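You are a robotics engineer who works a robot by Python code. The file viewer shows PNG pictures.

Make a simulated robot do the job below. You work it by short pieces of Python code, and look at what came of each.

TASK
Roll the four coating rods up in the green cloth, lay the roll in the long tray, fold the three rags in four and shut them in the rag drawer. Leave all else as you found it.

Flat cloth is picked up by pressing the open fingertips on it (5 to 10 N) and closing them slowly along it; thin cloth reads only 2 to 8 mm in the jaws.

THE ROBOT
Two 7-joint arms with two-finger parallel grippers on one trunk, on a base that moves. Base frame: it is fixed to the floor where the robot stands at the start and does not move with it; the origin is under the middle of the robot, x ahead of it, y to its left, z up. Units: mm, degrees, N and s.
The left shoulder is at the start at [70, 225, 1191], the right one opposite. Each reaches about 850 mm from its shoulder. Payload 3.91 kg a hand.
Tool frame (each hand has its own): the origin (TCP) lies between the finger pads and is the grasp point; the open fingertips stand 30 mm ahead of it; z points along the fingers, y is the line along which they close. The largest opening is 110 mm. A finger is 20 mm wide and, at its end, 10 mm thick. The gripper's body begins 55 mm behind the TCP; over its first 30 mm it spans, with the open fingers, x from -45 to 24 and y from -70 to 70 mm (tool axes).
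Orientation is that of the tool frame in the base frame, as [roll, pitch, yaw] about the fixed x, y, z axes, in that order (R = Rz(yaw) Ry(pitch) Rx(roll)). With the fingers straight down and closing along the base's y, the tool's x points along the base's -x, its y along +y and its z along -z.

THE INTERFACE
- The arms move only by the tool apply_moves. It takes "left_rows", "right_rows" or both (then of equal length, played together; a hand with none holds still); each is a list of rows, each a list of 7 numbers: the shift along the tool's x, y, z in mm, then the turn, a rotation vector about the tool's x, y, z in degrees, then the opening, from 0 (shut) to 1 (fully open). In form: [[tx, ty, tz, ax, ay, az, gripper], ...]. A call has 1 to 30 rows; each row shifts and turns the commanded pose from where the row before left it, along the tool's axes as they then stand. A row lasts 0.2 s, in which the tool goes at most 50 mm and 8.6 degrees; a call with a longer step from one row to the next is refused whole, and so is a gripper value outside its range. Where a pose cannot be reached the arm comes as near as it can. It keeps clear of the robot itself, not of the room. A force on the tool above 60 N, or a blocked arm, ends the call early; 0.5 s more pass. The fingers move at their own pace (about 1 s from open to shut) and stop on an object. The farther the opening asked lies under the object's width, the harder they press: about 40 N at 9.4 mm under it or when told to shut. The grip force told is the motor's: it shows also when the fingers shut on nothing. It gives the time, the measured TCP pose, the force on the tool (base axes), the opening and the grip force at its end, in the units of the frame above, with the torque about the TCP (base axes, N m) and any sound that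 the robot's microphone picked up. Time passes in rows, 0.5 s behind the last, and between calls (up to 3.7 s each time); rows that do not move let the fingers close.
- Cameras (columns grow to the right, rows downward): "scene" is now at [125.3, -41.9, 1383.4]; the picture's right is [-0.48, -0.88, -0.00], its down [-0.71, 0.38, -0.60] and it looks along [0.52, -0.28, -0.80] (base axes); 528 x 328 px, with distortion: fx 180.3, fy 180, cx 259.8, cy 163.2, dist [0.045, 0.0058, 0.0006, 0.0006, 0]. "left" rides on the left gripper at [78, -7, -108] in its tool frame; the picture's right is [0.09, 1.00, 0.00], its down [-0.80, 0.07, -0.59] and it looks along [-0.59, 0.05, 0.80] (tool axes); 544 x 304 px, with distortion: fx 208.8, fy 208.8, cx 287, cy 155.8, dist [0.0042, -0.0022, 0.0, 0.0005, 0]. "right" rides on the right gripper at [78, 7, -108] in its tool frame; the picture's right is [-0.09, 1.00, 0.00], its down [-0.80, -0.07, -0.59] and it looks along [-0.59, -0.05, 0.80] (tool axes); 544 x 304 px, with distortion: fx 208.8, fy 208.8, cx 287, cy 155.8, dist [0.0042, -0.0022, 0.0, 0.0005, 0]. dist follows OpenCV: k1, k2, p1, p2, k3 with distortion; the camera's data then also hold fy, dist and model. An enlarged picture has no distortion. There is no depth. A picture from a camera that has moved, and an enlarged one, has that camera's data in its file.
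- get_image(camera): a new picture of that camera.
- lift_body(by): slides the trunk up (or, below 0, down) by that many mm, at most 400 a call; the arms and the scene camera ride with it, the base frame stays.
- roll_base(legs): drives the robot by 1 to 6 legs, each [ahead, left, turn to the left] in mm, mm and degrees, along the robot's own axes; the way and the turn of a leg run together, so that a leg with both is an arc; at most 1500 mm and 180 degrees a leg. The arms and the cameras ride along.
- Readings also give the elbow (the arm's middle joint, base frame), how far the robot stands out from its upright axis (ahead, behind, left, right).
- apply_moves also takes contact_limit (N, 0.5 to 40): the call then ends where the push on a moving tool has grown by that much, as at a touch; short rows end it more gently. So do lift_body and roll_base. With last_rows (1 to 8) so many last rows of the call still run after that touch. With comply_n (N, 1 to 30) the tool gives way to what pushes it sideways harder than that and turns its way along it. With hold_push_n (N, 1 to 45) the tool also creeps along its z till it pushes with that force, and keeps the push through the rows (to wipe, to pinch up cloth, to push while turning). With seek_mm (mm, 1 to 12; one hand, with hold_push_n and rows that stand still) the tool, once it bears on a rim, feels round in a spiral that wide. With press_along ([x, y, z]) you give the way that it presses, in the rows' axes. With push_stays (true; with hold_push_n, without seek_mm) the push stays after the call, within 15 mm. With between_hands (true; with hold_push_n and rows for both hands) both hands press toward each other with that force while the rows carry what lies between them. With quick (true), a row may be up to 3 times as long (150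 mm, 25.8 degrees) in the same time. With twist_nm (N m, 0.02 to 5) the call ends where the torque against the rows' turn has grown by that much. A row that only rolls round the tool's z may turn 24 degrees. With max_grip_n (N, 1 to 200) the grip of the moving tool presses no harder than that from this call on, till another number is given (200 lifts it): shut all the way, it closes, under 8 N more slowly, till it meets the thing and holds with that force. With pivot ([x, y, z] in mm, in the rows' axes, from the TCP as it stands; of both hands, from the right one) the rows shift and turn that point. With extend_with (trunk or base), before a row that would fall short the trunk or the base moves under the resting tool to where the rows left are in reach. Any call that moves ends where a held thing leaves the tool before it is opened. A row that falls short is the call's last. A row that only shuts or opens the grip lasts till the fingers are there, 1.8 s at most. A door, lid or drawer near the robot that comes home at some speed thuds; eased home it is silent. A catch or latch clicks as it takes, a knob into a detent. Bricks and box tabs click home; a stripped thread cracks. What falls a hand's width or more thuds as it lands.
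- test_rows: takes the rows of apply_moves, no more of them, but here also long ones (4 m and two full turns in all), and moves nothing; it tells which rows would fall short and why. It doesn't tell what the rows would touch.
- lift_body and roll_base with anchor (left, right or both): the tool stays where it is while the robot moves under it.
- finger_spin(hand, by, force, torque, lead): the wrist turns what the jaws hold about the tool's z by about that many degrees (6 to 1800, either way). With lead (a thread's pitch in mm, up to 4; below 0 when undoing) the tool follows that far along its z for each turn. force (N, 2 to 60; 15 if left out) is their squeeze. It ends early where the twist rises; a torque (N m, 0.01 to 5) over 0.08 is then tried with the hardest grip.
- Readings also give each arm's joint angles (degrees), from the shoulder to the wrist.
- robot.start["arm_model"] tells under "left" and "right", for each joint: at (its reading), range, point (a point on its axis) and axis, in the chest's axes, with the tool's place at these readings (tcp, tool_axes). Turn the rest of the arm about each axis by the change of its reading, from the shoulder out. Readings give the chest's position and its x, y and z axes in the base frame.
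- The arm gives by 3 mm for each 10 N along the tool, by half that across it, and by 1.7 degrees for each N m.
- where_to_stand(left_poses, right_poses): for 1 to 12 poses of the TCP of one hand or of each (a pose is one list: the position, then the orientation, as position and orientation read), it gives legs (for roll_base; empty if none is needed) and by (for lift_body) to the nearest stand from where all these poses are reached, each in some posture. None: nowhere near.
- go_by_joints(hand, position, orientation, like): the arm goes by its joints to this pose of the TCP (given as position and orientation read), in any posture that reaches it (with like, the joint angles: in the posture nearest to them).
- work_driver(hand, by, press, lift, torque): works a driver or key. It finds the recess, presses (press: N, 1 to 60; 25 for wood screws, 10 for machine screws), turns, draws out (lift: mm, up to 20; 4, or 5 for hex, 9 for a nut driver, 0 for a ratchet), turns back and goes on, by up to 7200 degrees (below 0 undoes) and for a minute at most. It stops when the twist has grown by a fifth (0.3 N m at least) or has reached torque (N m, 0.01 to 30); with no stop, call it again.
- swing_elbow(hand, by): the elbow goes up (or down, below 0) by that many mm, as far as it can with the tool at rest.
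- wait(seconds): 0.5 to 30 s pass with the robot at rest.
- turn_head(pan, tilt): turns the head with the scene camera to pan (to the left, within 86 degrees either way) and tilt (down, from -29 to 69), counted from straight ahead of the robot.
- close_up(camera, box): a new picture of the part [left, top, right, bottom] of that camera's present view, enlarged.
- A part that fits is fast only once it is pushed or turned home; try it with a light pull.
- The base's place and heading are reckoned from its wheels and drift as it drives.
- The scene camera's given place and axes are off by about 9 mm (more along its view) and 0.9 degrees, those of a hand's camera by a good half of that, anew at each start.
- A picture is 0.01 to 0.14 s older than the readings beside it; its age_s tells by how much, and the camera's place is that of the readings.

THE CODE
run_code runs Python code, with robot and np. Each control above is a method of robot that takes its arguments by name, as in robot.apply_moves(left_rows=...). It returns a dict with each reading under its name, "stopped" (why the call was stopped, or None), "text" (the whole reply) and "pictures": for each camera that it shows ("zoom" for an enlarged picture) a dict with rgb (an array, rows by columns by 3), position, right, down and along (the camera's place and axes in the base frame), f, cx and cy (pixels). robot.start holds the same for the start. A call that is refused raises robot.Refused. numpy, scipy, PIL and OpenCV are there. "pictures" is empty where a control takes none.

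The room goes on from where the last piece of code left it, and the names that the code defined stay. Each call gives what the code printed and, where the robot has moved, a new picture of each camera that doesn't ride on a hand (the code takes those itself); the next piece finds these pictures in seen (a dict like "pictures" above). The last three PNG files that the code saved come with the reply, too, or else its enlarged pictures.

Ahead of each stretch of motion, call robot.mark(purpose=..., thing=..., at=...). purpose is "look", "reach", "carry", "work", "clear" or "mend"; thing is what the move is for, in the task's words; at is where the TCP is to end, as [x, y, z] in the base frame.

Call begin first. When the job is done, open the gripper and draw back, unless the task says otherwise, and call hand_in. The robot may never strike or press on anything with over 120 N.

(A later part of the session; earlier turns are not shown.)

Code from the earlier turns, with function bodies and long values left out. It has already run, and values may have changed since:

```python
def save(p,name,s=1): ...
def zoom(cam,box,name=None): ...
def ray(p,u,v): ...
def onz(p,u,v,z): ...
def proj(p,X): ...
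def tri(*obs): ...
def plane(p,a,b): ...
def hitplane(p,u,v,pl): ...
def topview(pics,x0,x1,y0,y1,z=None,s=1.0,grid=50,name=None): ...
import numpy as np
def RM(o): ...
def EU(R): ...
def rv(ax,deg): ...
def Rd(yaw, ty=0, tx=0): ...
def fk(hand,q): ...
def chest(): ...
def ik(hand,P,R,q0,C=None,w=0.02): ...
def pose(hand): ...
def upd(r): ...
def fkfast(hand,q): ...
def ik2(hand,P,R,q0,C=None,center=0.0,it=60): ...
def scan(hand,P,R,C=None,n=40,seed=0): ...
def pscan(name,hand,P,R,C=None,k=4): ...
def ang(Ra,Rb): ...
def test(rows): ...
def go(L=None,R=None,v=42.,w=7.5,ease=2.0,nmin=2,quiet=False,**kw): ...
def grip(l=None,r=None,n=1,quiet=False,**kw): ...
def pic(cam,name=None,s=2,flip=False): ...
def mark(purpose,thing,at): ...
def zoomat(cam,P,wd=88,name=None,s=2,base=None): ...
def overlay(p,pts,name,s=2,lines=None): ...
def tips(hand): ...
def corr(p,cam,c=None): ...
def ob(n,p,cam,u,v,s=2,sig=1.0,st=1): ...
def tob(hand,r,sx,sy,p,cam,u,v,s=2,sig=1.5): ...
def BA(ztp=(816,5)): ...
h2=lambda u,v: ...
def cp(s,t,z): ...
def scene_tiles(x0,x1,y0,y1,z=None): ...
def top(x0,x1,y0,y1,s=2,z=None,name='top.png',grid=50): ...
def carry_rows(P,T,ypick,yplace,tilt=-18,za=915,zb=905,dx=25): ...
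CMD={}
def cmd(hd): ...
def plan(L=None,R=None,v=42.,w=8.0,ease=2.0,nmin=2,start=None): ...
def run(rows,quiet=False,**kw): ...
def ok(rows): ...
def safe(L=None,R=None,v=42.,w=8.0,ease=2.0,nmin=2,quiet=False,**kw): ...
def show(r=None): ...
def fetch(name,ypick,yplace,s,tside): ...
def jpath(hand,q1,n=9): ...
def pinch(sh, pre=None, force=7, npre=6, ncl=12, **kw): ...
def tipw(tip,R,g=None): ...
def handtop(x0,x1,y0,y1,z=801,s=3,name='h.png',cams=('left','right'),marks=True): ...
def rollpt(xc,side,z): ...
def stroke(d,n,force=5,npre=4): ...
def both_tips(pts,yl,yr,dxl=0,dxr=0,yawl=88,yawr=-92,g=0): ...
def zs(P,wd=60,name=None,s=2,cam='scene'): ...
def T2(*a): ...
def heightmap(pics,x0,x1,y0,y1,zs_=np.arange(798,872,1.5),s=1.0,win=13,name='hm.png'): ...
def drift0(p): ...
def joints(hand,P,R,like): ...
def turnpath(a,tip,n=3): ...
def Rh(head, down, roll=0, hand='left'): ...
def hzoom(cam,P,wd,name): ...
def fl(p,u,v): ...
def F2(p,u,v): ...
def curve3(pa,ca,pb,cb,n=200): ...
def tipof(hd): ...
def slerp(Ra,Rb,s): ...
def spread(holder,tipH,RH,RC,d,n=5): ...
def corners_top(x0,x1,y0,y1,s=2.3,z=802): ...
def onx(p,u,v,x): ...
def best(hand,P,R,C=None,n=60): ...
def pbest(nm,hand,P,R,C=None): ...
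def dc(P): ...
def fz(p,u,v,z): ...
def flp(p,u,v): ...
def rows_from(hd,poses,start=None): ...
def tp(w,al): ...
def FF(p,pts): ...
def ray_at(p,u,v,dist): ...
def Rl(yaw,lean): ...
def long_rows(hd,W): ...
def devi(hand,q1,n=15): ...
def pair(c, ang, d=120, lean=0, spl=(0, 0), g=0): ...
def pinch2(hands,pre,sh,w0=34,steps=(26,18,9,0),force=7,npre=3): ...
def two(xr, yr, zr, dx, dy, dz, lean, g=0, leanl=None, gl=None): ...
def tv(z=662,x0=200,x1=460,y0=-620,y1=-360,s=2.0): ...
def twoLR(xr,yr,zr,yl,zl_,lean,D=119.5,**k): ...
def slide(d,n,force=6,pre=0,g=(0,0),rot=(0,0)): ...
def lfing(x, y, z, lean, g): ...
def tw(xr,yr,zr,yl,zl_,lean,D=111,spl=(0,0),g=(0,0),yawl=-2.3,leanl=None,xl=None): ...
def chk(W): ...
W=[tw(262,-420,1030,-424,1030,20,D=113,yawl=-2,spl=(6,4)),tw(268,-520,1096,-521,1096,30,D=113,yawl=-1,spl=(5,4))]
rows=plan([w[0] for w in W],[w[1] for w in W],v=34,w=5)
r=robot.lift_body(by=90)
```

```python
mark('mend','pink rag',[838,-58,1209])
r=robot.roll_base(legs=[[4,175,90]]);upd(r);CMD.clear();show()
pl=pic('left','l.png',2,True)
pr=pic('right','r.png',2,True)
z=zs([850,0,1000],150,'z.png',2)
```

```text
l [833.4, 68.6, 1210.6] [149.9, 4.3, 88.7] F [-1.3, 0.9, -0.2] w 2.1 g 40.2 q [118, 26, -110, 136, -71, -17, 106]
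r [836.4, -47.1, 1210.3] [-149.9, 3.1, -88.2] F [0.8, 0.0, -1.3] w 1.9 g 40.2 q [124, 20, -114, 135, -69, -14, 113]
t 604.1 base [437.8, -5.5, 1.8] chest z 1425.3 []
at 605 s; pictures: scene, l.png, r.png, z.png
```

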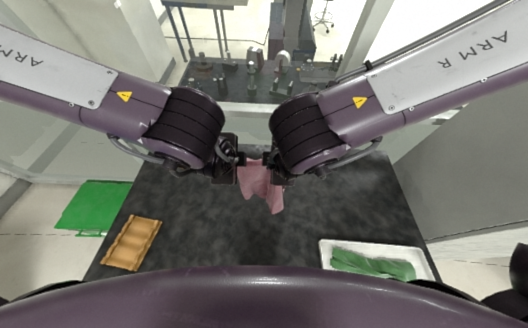

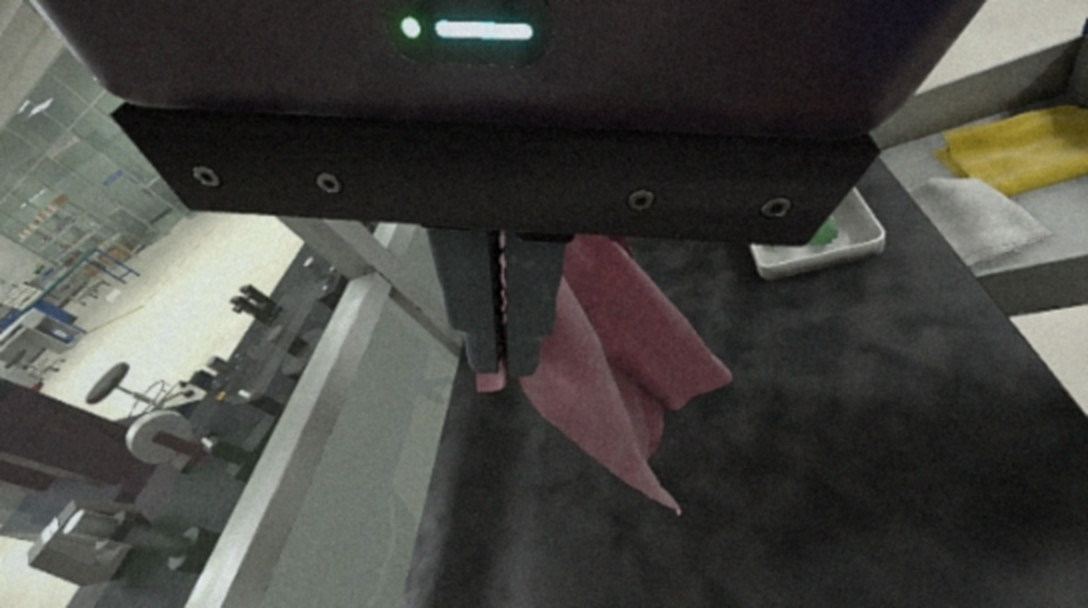

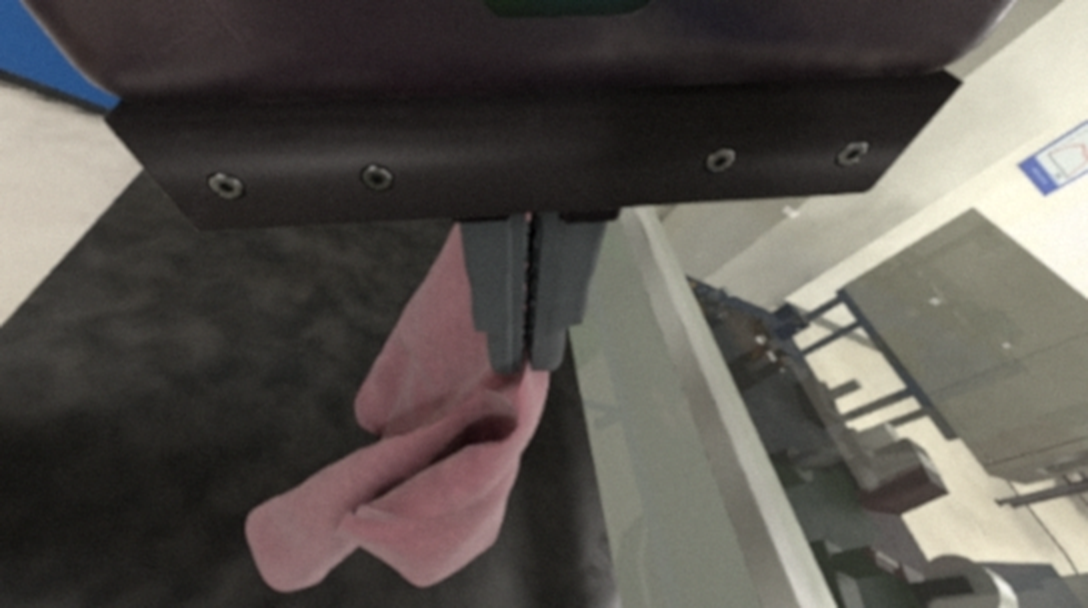

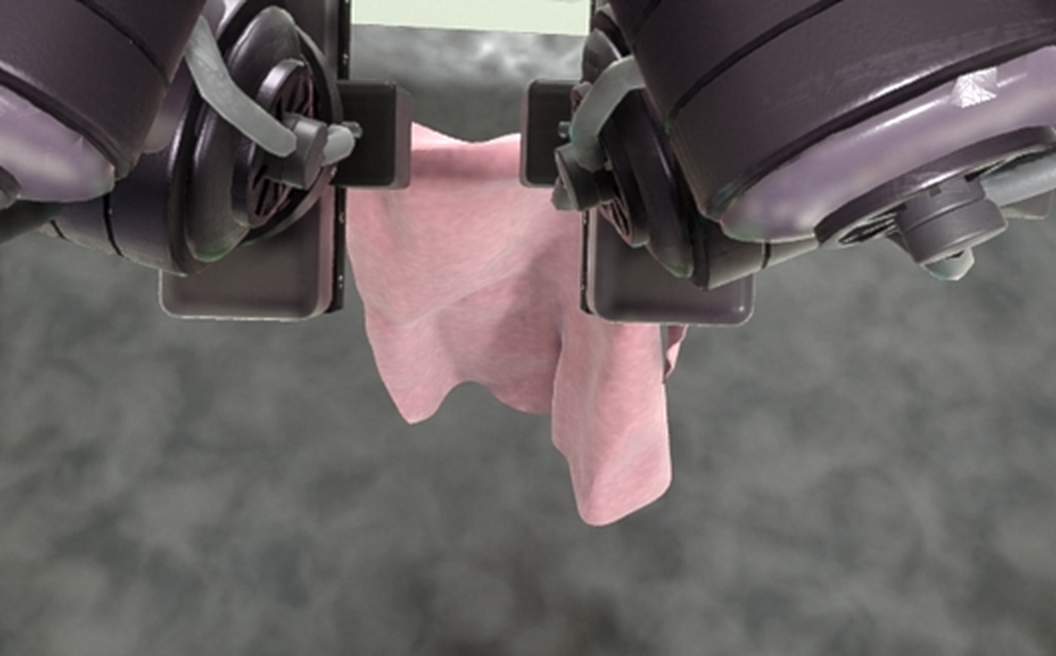

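```python
def RR(lean=0,spl=0,yaw=0): return rv([0,0,1],yaw)@rv([0,1,0],-lean)@rv([-1,0,0],-spl)@Rd(270)
def RL(lean=0,spl=0,yaw=0): return rv([0,0,1],yaw)@rv([0,1,0],-lean)@rv([-1,0,0],spl)@Rd(90)
print(tipof('left'),tipof('right'),pose('left')[1].round(2),RL(30,5).round(2),pose('right')[1].round(2),RR(30,4).round(2))
W=[(tipw([852,66,1215],RL(30,5),0),tipw([852,-30,1160],RR(22,25),0)),
   (tipw([855,64,1240],RL(30,5),0),tipw([855,-5,1152],RR(15,42),0)),
   (tipw([855,64,1245],RL(30,5),0),tipw([855,-45,1140],RR(10,52),50)),
   (tipw([855,64,1250],RL(30,5),0),tipw([850,-130,1030],RR(0,68),70)),
   (tipw([855,64,1250],RL(30,5),0),tipw([850,-20,960],RR(0,68),70))]
chk(W)
```

```text
[ 848.4   66.3 1184.7] [ 851.4  -45.2 1184.4] [[ 0.   0.9  0.5]
 [ 1.   0.  -0.1]
 [-0.1  0.5 -0.9]] [[ 0.   0.9  0.5]
 [ 1.  -0.  -0.1]
 [-0.1  0.5 -0.9]] [[ 0.  -0.9  0.5]
 [-1.  -0.   0.1]
 [-0.1 -0.5 -0.9]] [[ 0.  -0.9  0.5]
 [-1.   0.   0.1]
 [-0.1 -0.5 -0.9]]
0 every row is in reach
1 every row is in reach
2 every row is in reach
3 every row is in reach
4 every row is in reach
at 607 s; pictures: scene
```

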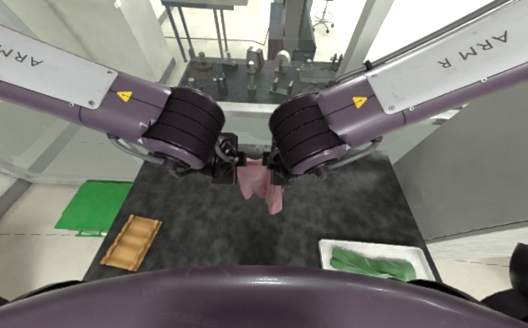

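```python
mark('mend','pink rag',W[3][1][0])
safe([W[0][0],W[1][0]],[W[0][1],W[1][1]],v=26,w=7,quiet=True)
Pl,Rl_=pose('left');Pr,Rr_=pose('right')
a=plan([W[2][0],W[3][0]],[W[2][1],W[3][1]],v=30,w=7)
rows={'left_rows':[[0,0,0,0,0,0,0.]]*3+a['left_rows'],'right_rows':[[0,0,-1.3,0,0,0,g/110] for g in (18,36,50)]+[r_[:6]+[max(r_[6],50/110)] for r_ in a['right_rows']]}
run(rows)
CMD.clear()
pl=pic('left','l.png',2,True)
pr=pic('right','r.png',2,True)
z=zs([850,30,1020],170,'z.png',2)
```

```text
l [838.7, 67.8, 1276.2] [150.0, 4.2, 87.5] F [-1.3, 0.7, 0.5] w 2.3 g 39.8 q [129, 30, -106, 136, -71, -4, 102]
r [848.5, -159.7, 1044.9] [-179.7, 67.8, -89.7] F [1.3, 1.7, 1.1] w 69.5 g 0.0 q [75, 67, -124, 99, -2, 44, 44]
t 612.7 base [437.8, -5.4, 1.8] chest z 1425.4 []
at 614 s; pictures: scene, l.png, r.png, z.png
```

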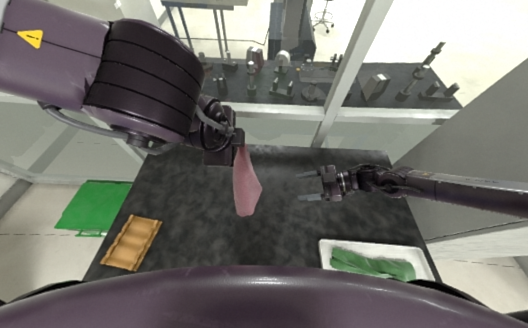

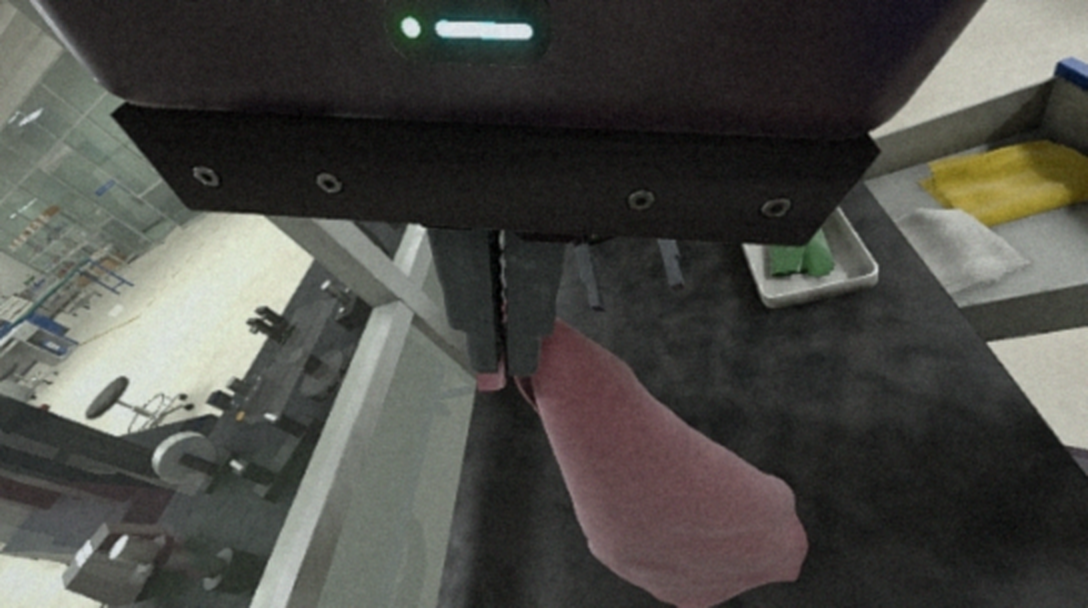

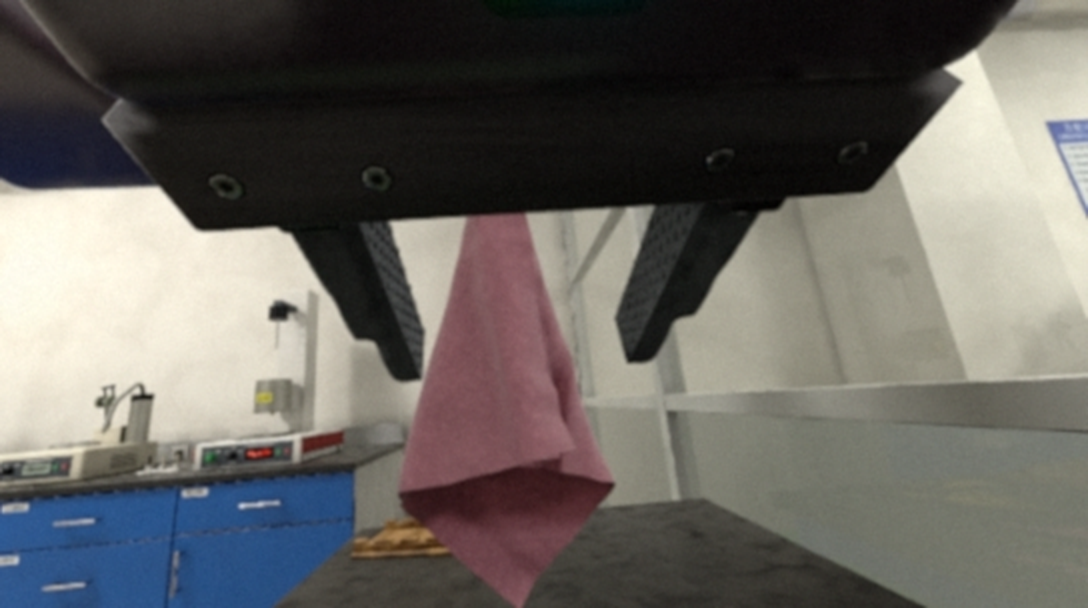

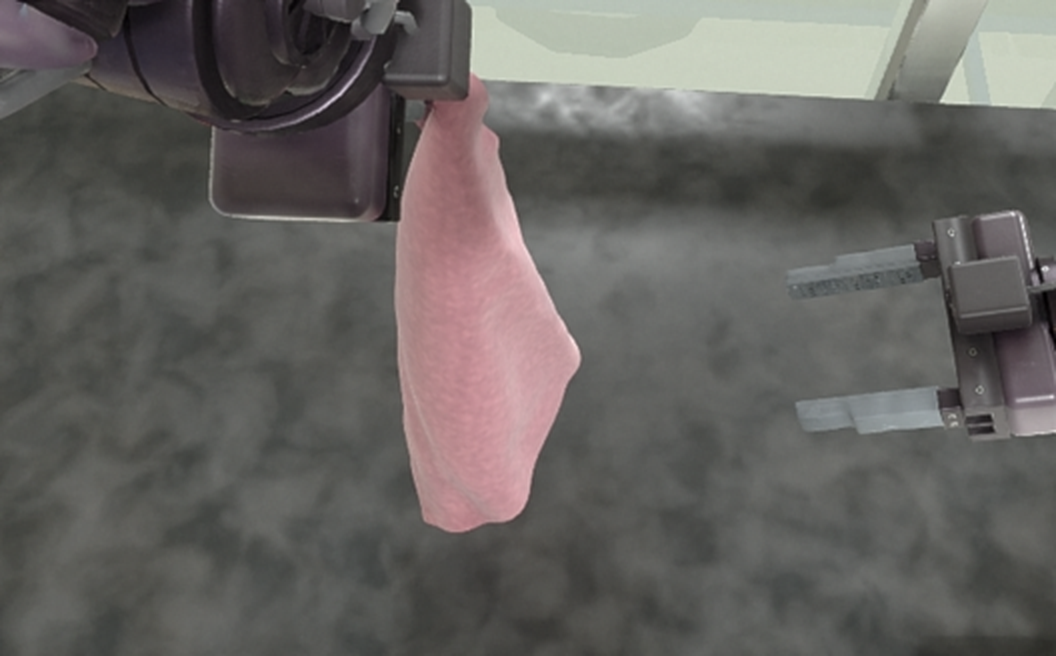

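```python
pr0=pr;z0=z
pr=pic('right','r.png',2,True)
zr=hzoom('right',[850,20,980],260,'zr.png')
z=zs([850,30,1000],110,'z.png',2)
pl=pic('left',None,2,True)
```

```text
at 617 s; pictures: r.png, zr.png, z.png
```

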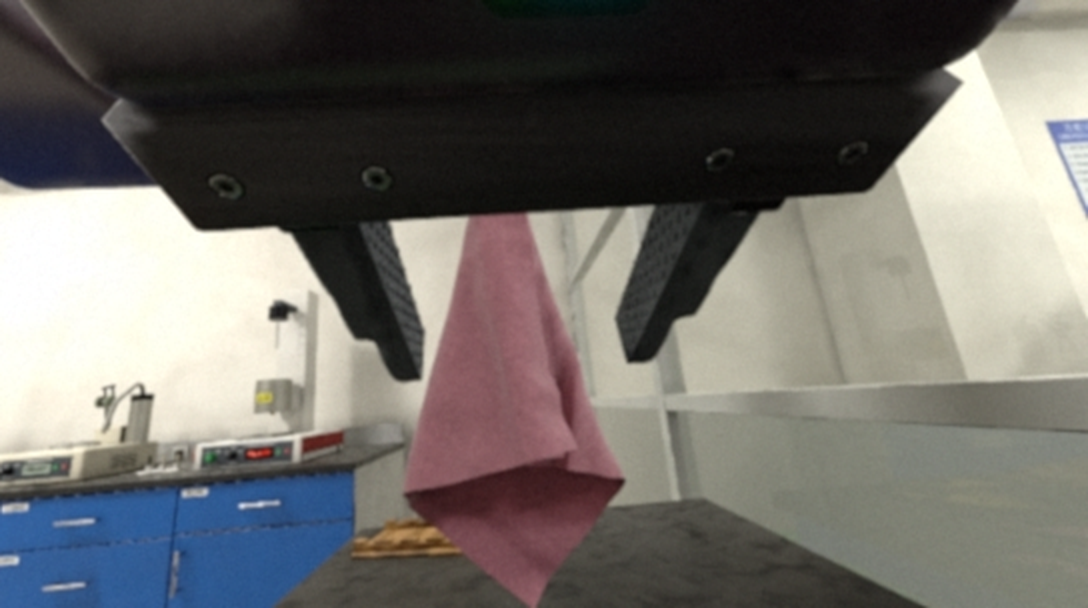

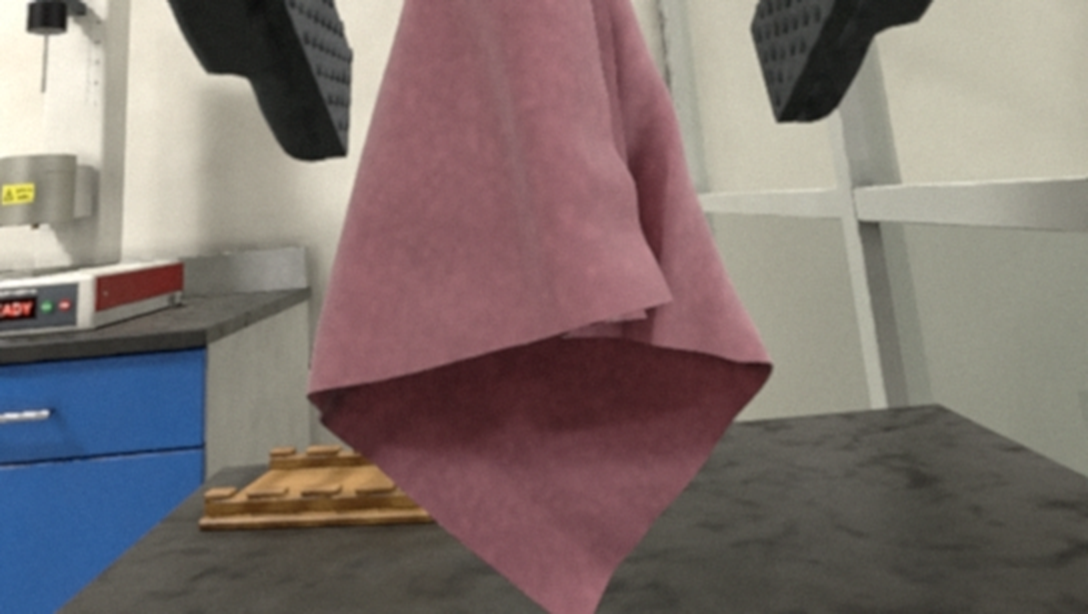

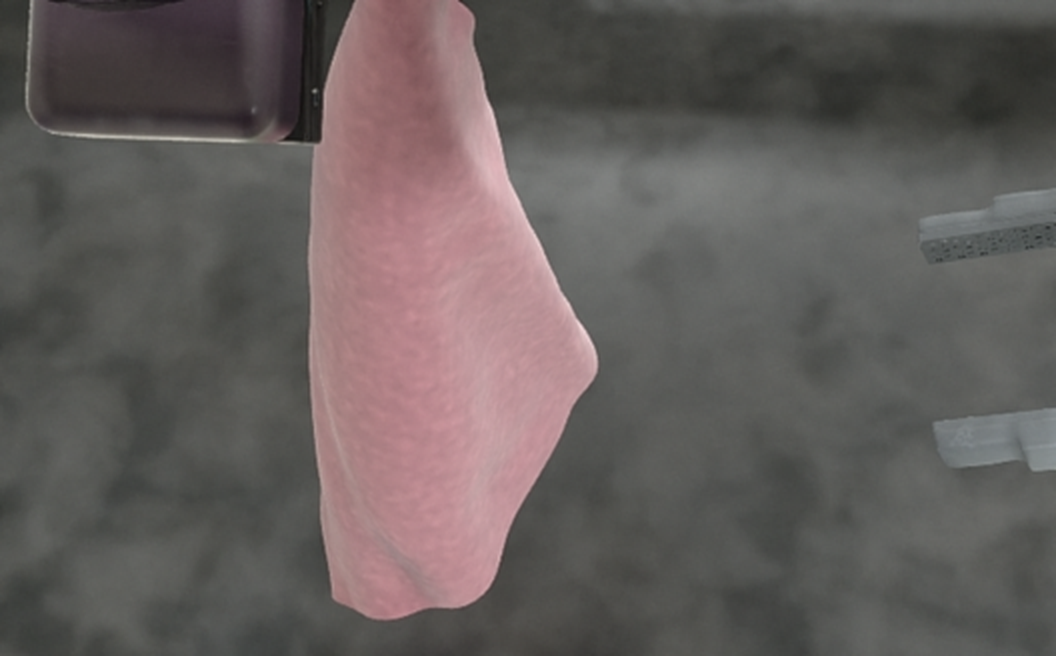

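```python
o,d=ray(pr,*h2(*F2(pr,535,607)[1:]));print('C at y=55',o+d*(55-o[1])/d[1])
W=[(tipw([815,-55,1232],RL(28,8),0),tipw([820,-250,1060],RR(0,45),50)),
   (tipw([806,-62,1182],RL(25,10),0),tipw([810,-270,1060],RR(0,32),44)),
   (tipw([802,60,1166],RL(20,12),0),tipw([810,-240,1050],RR(0,18),40)),
   (tipw([800,132,1090],RL(15,14),0),tipw([812,-190,1020],RR(0,8),36)),
   (tipw([800,200,1000],RL(10,15),0),tipw([815,-130,985],RR(0,2),34)),
   (tipw([800,252,925],RL(5,15),0),tipw([818,-70,950],RR(0,0),34))]
chk(W)
```

```text
C at y=55 [857.1  55.  870.2]
0 every row is in reach
1 every row is in reach
2 every row is in reach
3 every row is in reach
4 every row is in reach
5 every row is in reach
at 617 s; pictures: scene
```

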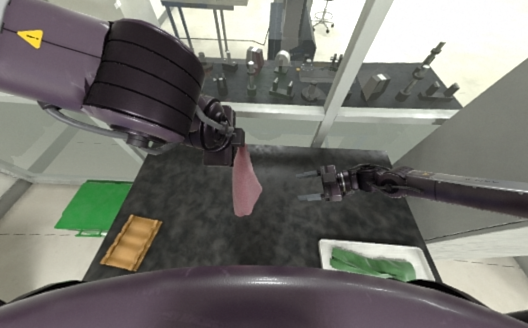

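```python
W=[(tipw([815,-50,1215],RL(28,8),0),tipw([820,-250,1060],RR(0,45),50)),
   (tipw([806,-58,1158],RL(25,10),0),tipw([810,-270,1060],RR(0,32),44)),
   (tipw([802,62,1142],RL(20,12),0),tipw([810,-240,1050],RR(0,18),40)),
   (tipw([800,134,1066],RL(15,14),0),tipw([812,-190,1020],RR(0,8),36)),
   (tipw([800,198,982],RL(10,15),0),tipw([815,-130,985],RR(0,2),34)),
   (tipw([800,250,905],RL(5,15),0),tipw([818,-70,950],RR(0,0),34))]
mark('mend','pink rag',W[-1][0][0])
safe([w[0] for w in W],[w[1] for w in W],v=26,w=7)
pl=pic('left','l.png',2,True)
pr=pic('right','r.png',2,True)
z=zs([810,70,810],130,'z.png',2)
```

```text
l [799.1, 256.9, 934.0] [174.5, 15.4, 88.5] F [-0.9, 0.6, 0.8] w 2.1 g 40.2 q [75, 64, -122, 107, -34, -8, 32]
r [818.1, -69.6, 980.3] [179.8, 0.1, -90.1] F [1.4, 0.9, -2.0] w 33.6 g 0.1 q [81, 25, -115, 103, -63, -15, 78]
t 623.7 base [437.8, -5.4, 1.8] chest z 1426.6 []
at 625 s; pictures: scene, l.png, r.png, z.png
```

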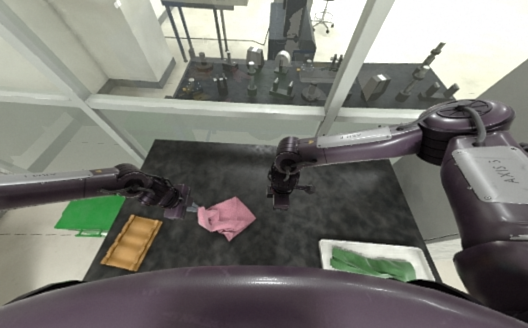

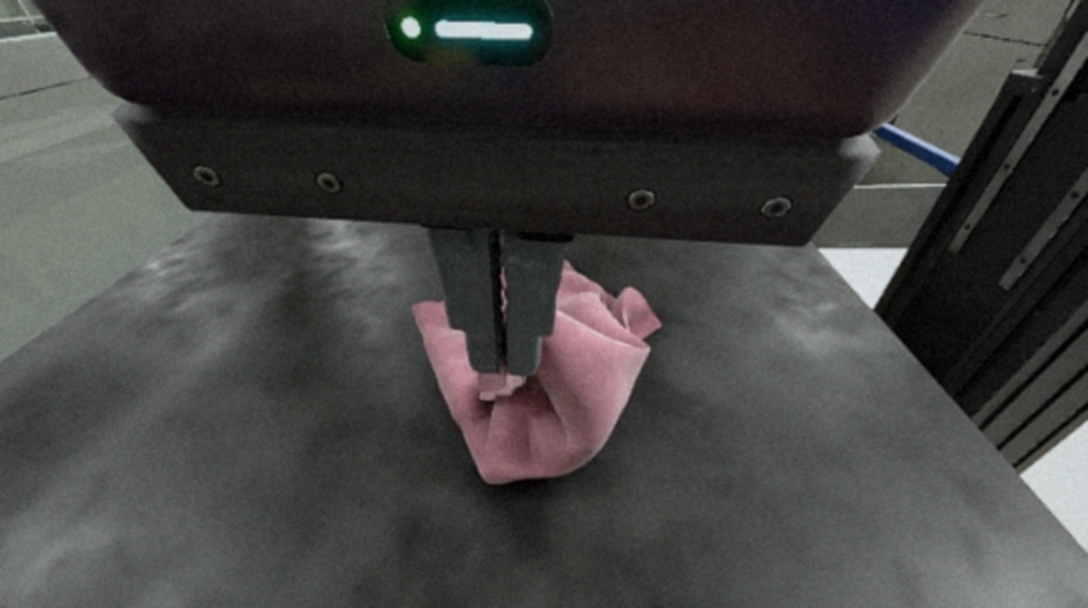

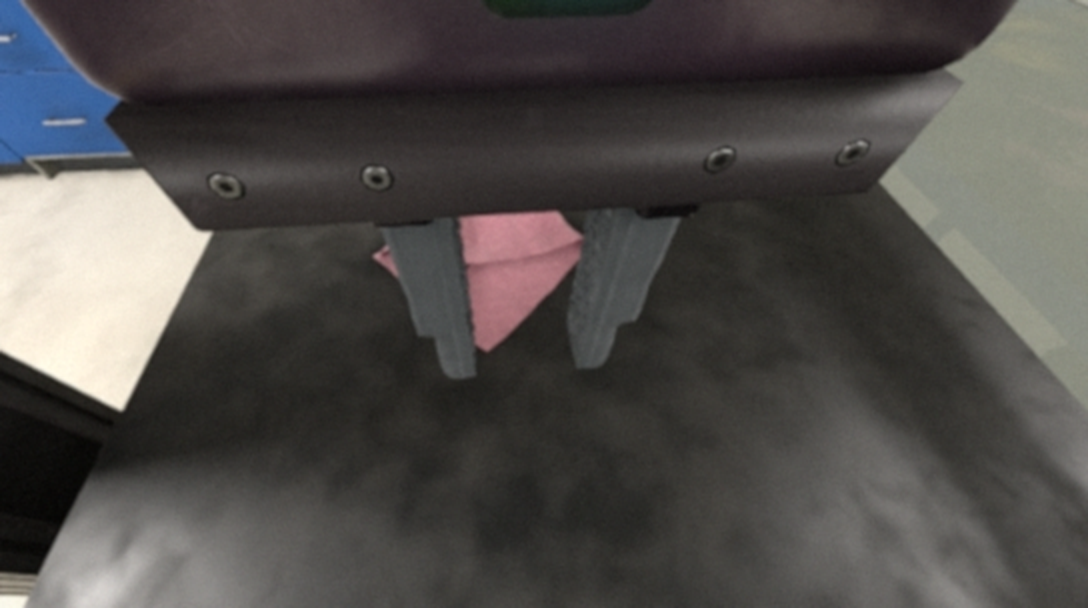

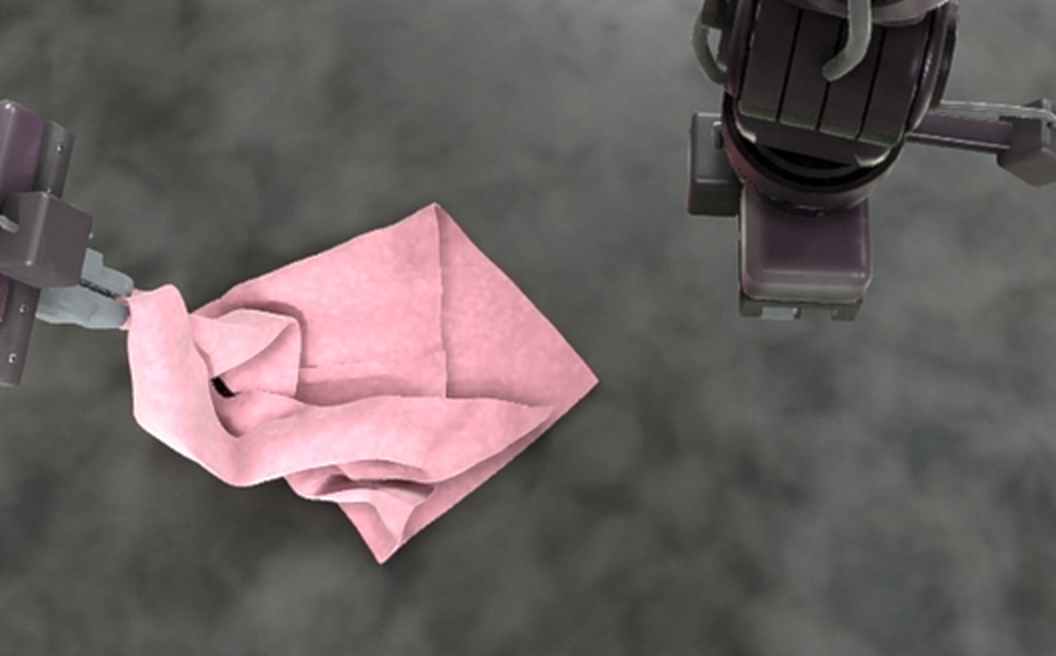

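```python
print(onz(z,*h2(550,408),808),onz(z,*h2(598,380),802),onz(z,*h2(445,352),805),onz(z,*h2(380,562),802))
z=zs([785,115,812],55,'z.png',2)
zl=hzoom('left',[790,130,815],170,'zl.png')
```

```text
[784.7  38.  808. ] [802.2  13.2 802. ] [813.4  97.6 805. ] [705.7 120.  802. ]
at 629 s; pictures: z.png, zl.png
```

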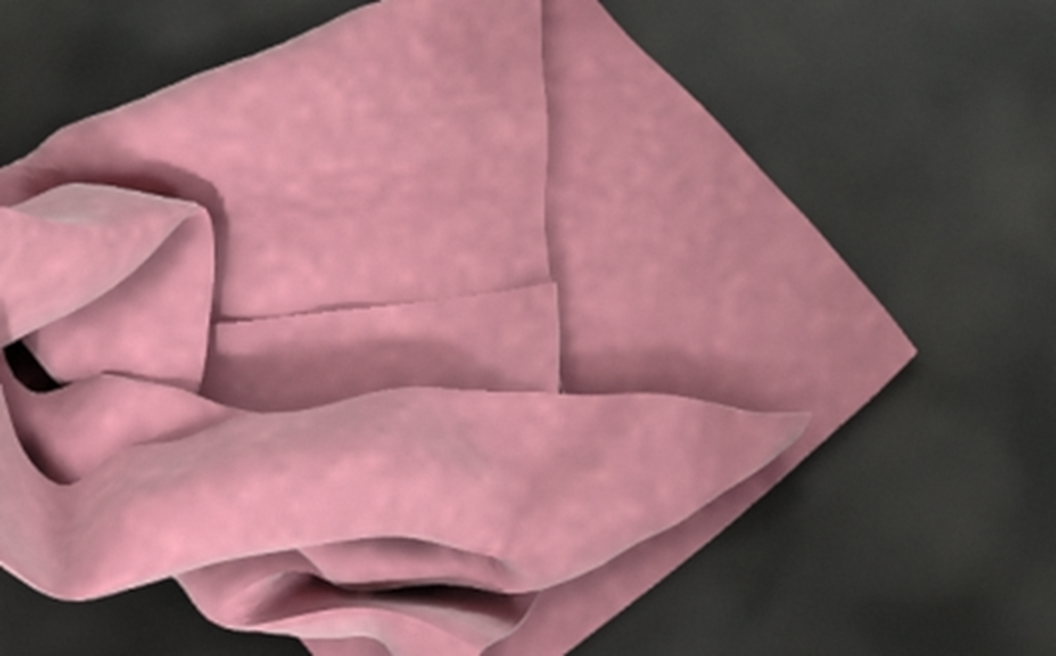

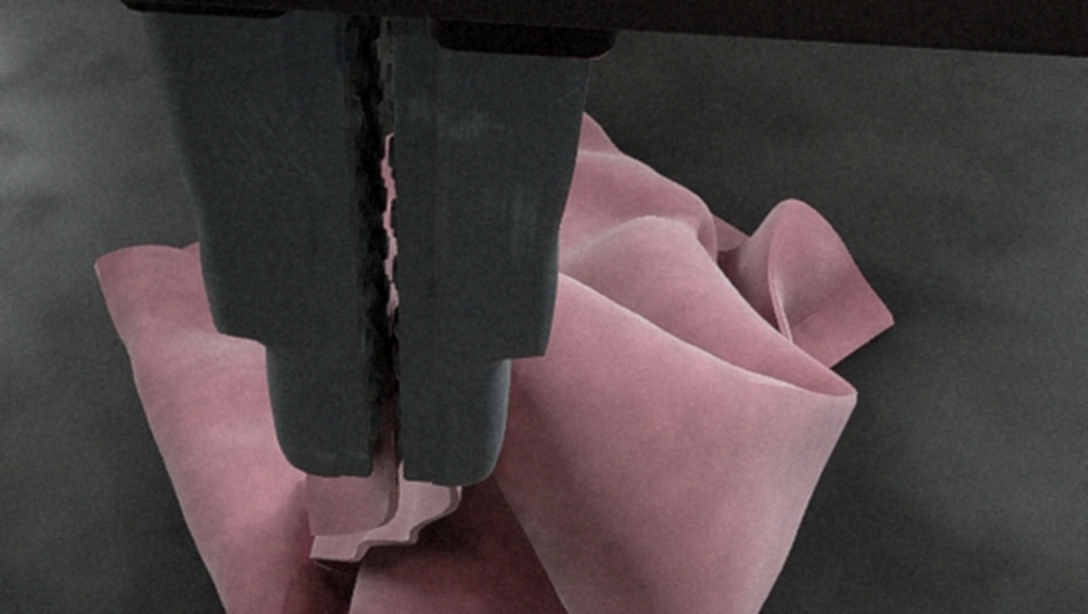

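```python
w=tipw([785,-5,885],RR(0,8),50)
mark('mend','pink rag',w[0])
safe(None,[w],v=30,w=6)
pr=pic('right','r.png',2,True)
zr=hzoom('right',[780,55,812],110,'zr.png')
```

```text
l [799.0, 257.0, 933.8] [174.6, 15.4, 88.5] F [-0.9, 0.6, 0.9] w 2.1 g 39.9 q [75, 64, -122, 107, -34, -8, 32]
r [785.0, -9.2, 913.7] [179.6, 7.9, -90.1] F [-1.4, -0.5, -0.8] w 48.8 g 0.1 q [70, 19, -116, 96, -50, -20, 74]
t 630.9 base [437.8, -5.4, 1.8] chest z 1426.6 []
at 632 s; pictures: scene, r.png, zr.png
```

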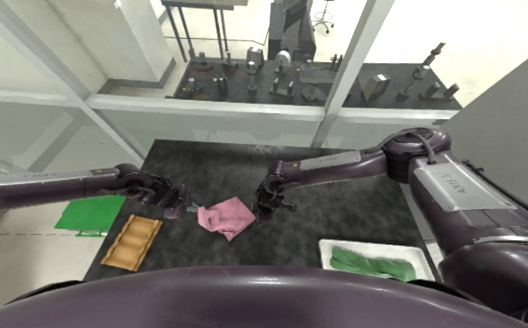

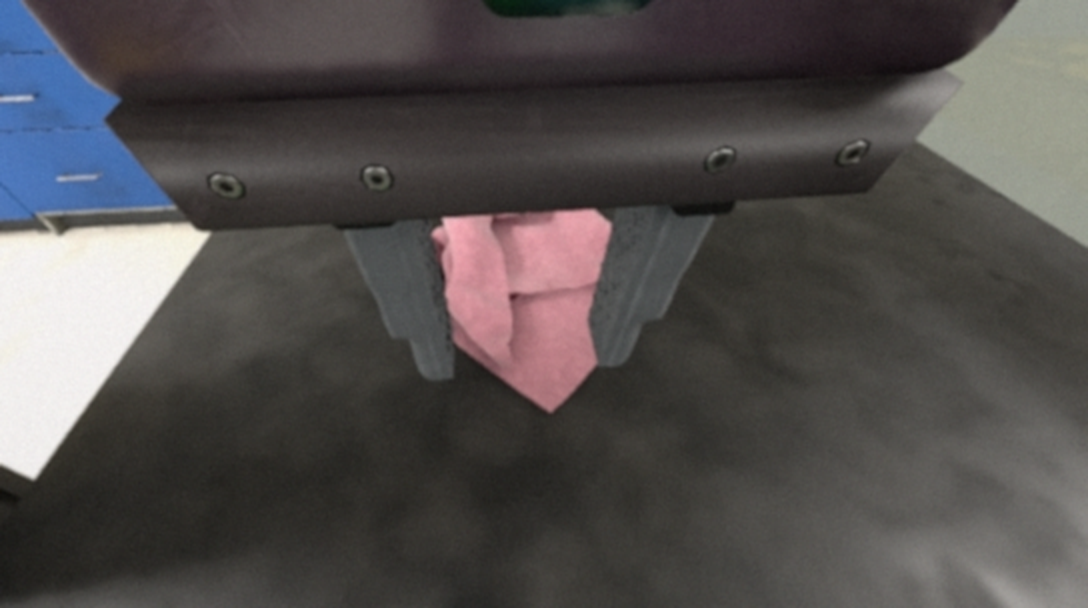

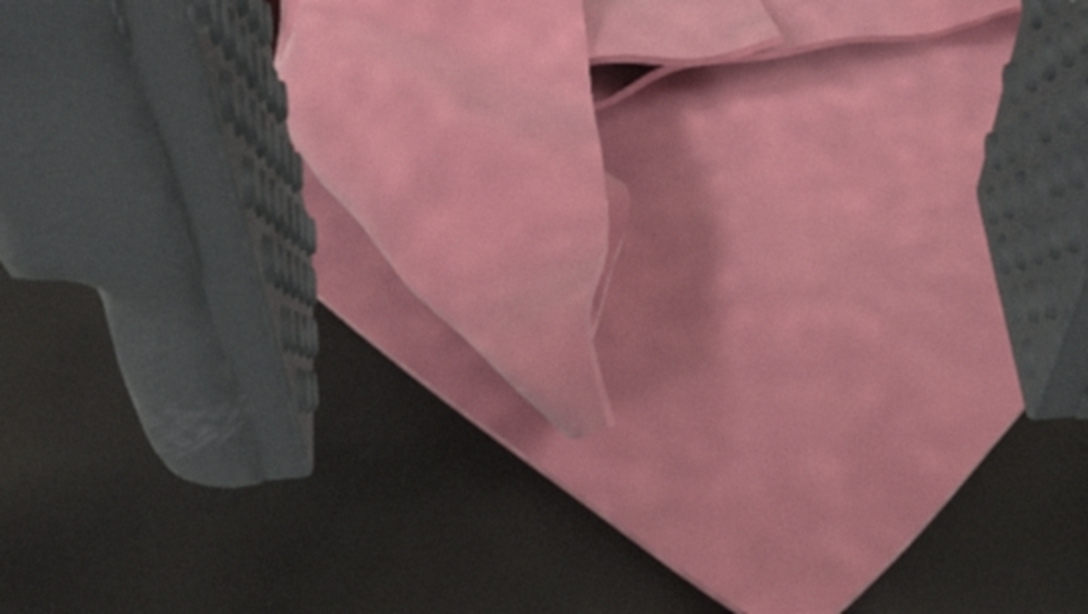

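```python
print('C',T2(F2(pr,550,412),(z,917,352)))
print('tip',T2(F2(zr,610,425),(z,810,412)))
def c3(pa,ca,pb,cb): return curve3(pa,ca,pb,cb)
print('edge');c3(z,[(750,411),(690,400),(620,394),(560,393)],zr,FF(zr,[(610,425),(592,340),(590,300),(607,230),(600,140),(588,60),(582,0)]))
print('fold');c3(z,[(780,450),(720,490),(650,535),(580,575)],zr,FF(zr,[(590,432),(575,435),(500,368),(410,285),(345,205),(300,150),(280,65)]))
print('under edge',fz(zr,625,185,804),fz(zr,597,325,806))
```

```text
C (array([804.3,  13.3, 797.3]), [1.4, 1.4])
tip (array([783.5,  36. , 814.3]), [0.2, 0.2])
edge
(750, 411) (array([782.3,  49.3, 818.4]), [0.0, 0.0]) [496.6 305.4]
(690, 400) (array([785.3,  63.2, 814.7]), [0.0, 0.0]) [480.8 379.8]
(620, 394) (array([785.7,  79. , 815.6]), [0.0, 0.0]) [488.2 481. ]
(560, 393) (array([785.3,  92.4, 815.9]), [0.0, 0.0]) [499.6 558.7]
fold
(780, 450) (array([776.6,  42.6, 808.4]), [0.0, 0.0]) [538.8 201.9]
(720, 490) (array([768. ,  55.6, 805.6]), [0.0, 0.0]) [615.9 271.7]
(650, 535) (array([757.8,  70.5, 805.1]), [0.0, 0.0]) [701.5 358.2]
(580, 575) (array([747.6,  84.7, 809.9]), [0.0, 0.0]) [785.9 461.6]
under edge [788.9  79.9 804. ] [783.3  56.2 806. ]
at 632 s; pictures: none, as the robot has not moved
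```

```python
w1=tipw([777,48,835],RR(0,2),46);w2=tipw([777,56,803.8],RR(0,0),46)
mark('mend','pink rag',w2[0])
a=plan(None,[w1,w2],v=24,w=6)
P,R=w2[0],w2[1];dl=R.T@np.array([0.8,0.,0]);dl2=R.T@np.array([0,1.0,0])
rows={'right_rows':a['right_rows']+[[*map(float,dl+dl2*(1 if i%2 else -1)),0,0,0,g/110] for i,g in enumerate((35,23,11,0))]+[[0,0,0,0,0,0,0.]]*3}
run(rows)
CMD.clear()
pr=pic('right','r.png',2,True)
zr=hzoom('right',[780,55,808],110,'zr.png')
```

```text
l [798.9, 257.0, 933.8] [174.6, 15.4, 88.5] F [-0.8, 1.0, 0.4] w 2.1 g 40.1 q [76, 64, -122, 107, -34, -8, 32]
r [779.8, 55.4, 833.5] [179.9, 0.0, -90.1] F [0.1, 2.0, -1.3] w 2.7 g 9.9 q [59, -3, -119, 66, -53, -18, 74]
t 635.1 base [437.8, -5.4, 1.8] chest z 1425.2 []
at 635 s; pictures: scene, r.png, zr.png
```

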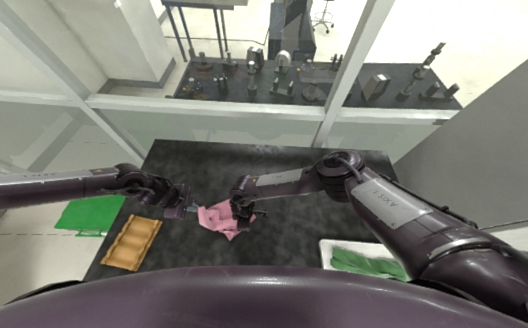

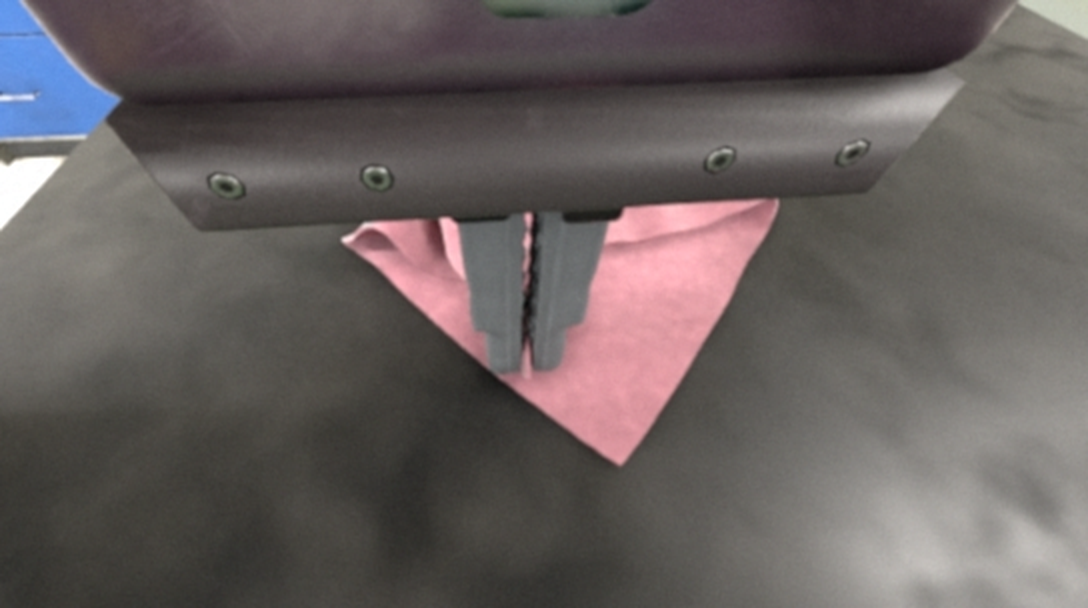

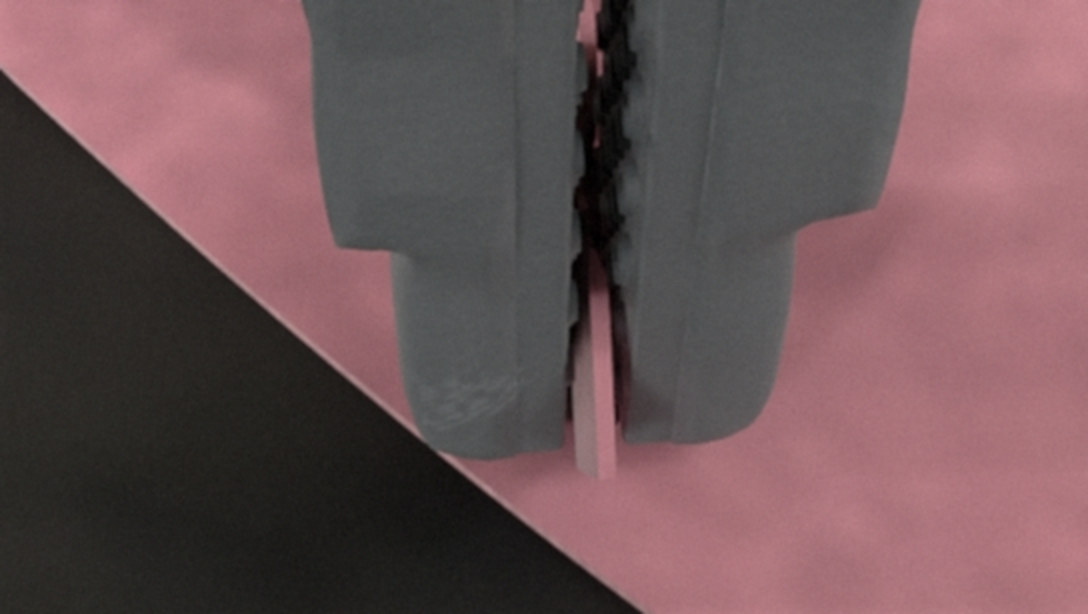

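```python
W=[(tipw([800,250,925],RL(5,12),0),tipw([785,35,870],RR(0,0),0)),
   pair([815,110,1000],95,250,lean=8,spl=(4,0)),
   pair([850,80,1110],112,262,lean=15,spl=(0,0))]
rows=plan([w[0] for w in W],[w[1] for w in W],v=30,w=6);print(ok(rows))
mark('mend','pink rag',W[-1][1][0])
safe([w[0] for w in W],[w[1] for w in W],v=30,w=6)
pl=pic('left','l.png',2,True)
pr=pic('right','r.png',2,True)
z=zs([850,80,980],190,'z.png',2)
```

```text
True
l [794.2, 197.3, 1138.5] [165.0, -0.3, 112.1] F [-0.5, 1.2, 1.6] w 2.1 g 40.1 q [108, 48, -116, 137, -78, -15, 108]
r [891.7, -44.7, 1140.1] [-165.1, -0.1, -67.9] F [0.7, 0.1, 0.2] w 2.7 g 10.5 q [98, 30, -104, 113, -71, -11, 62]
t 638.4 base [437.8, -5.4, 1.8] chest z 1425.2 []
at 640 s; pictures: scene, l.png, r.png, z.png
```

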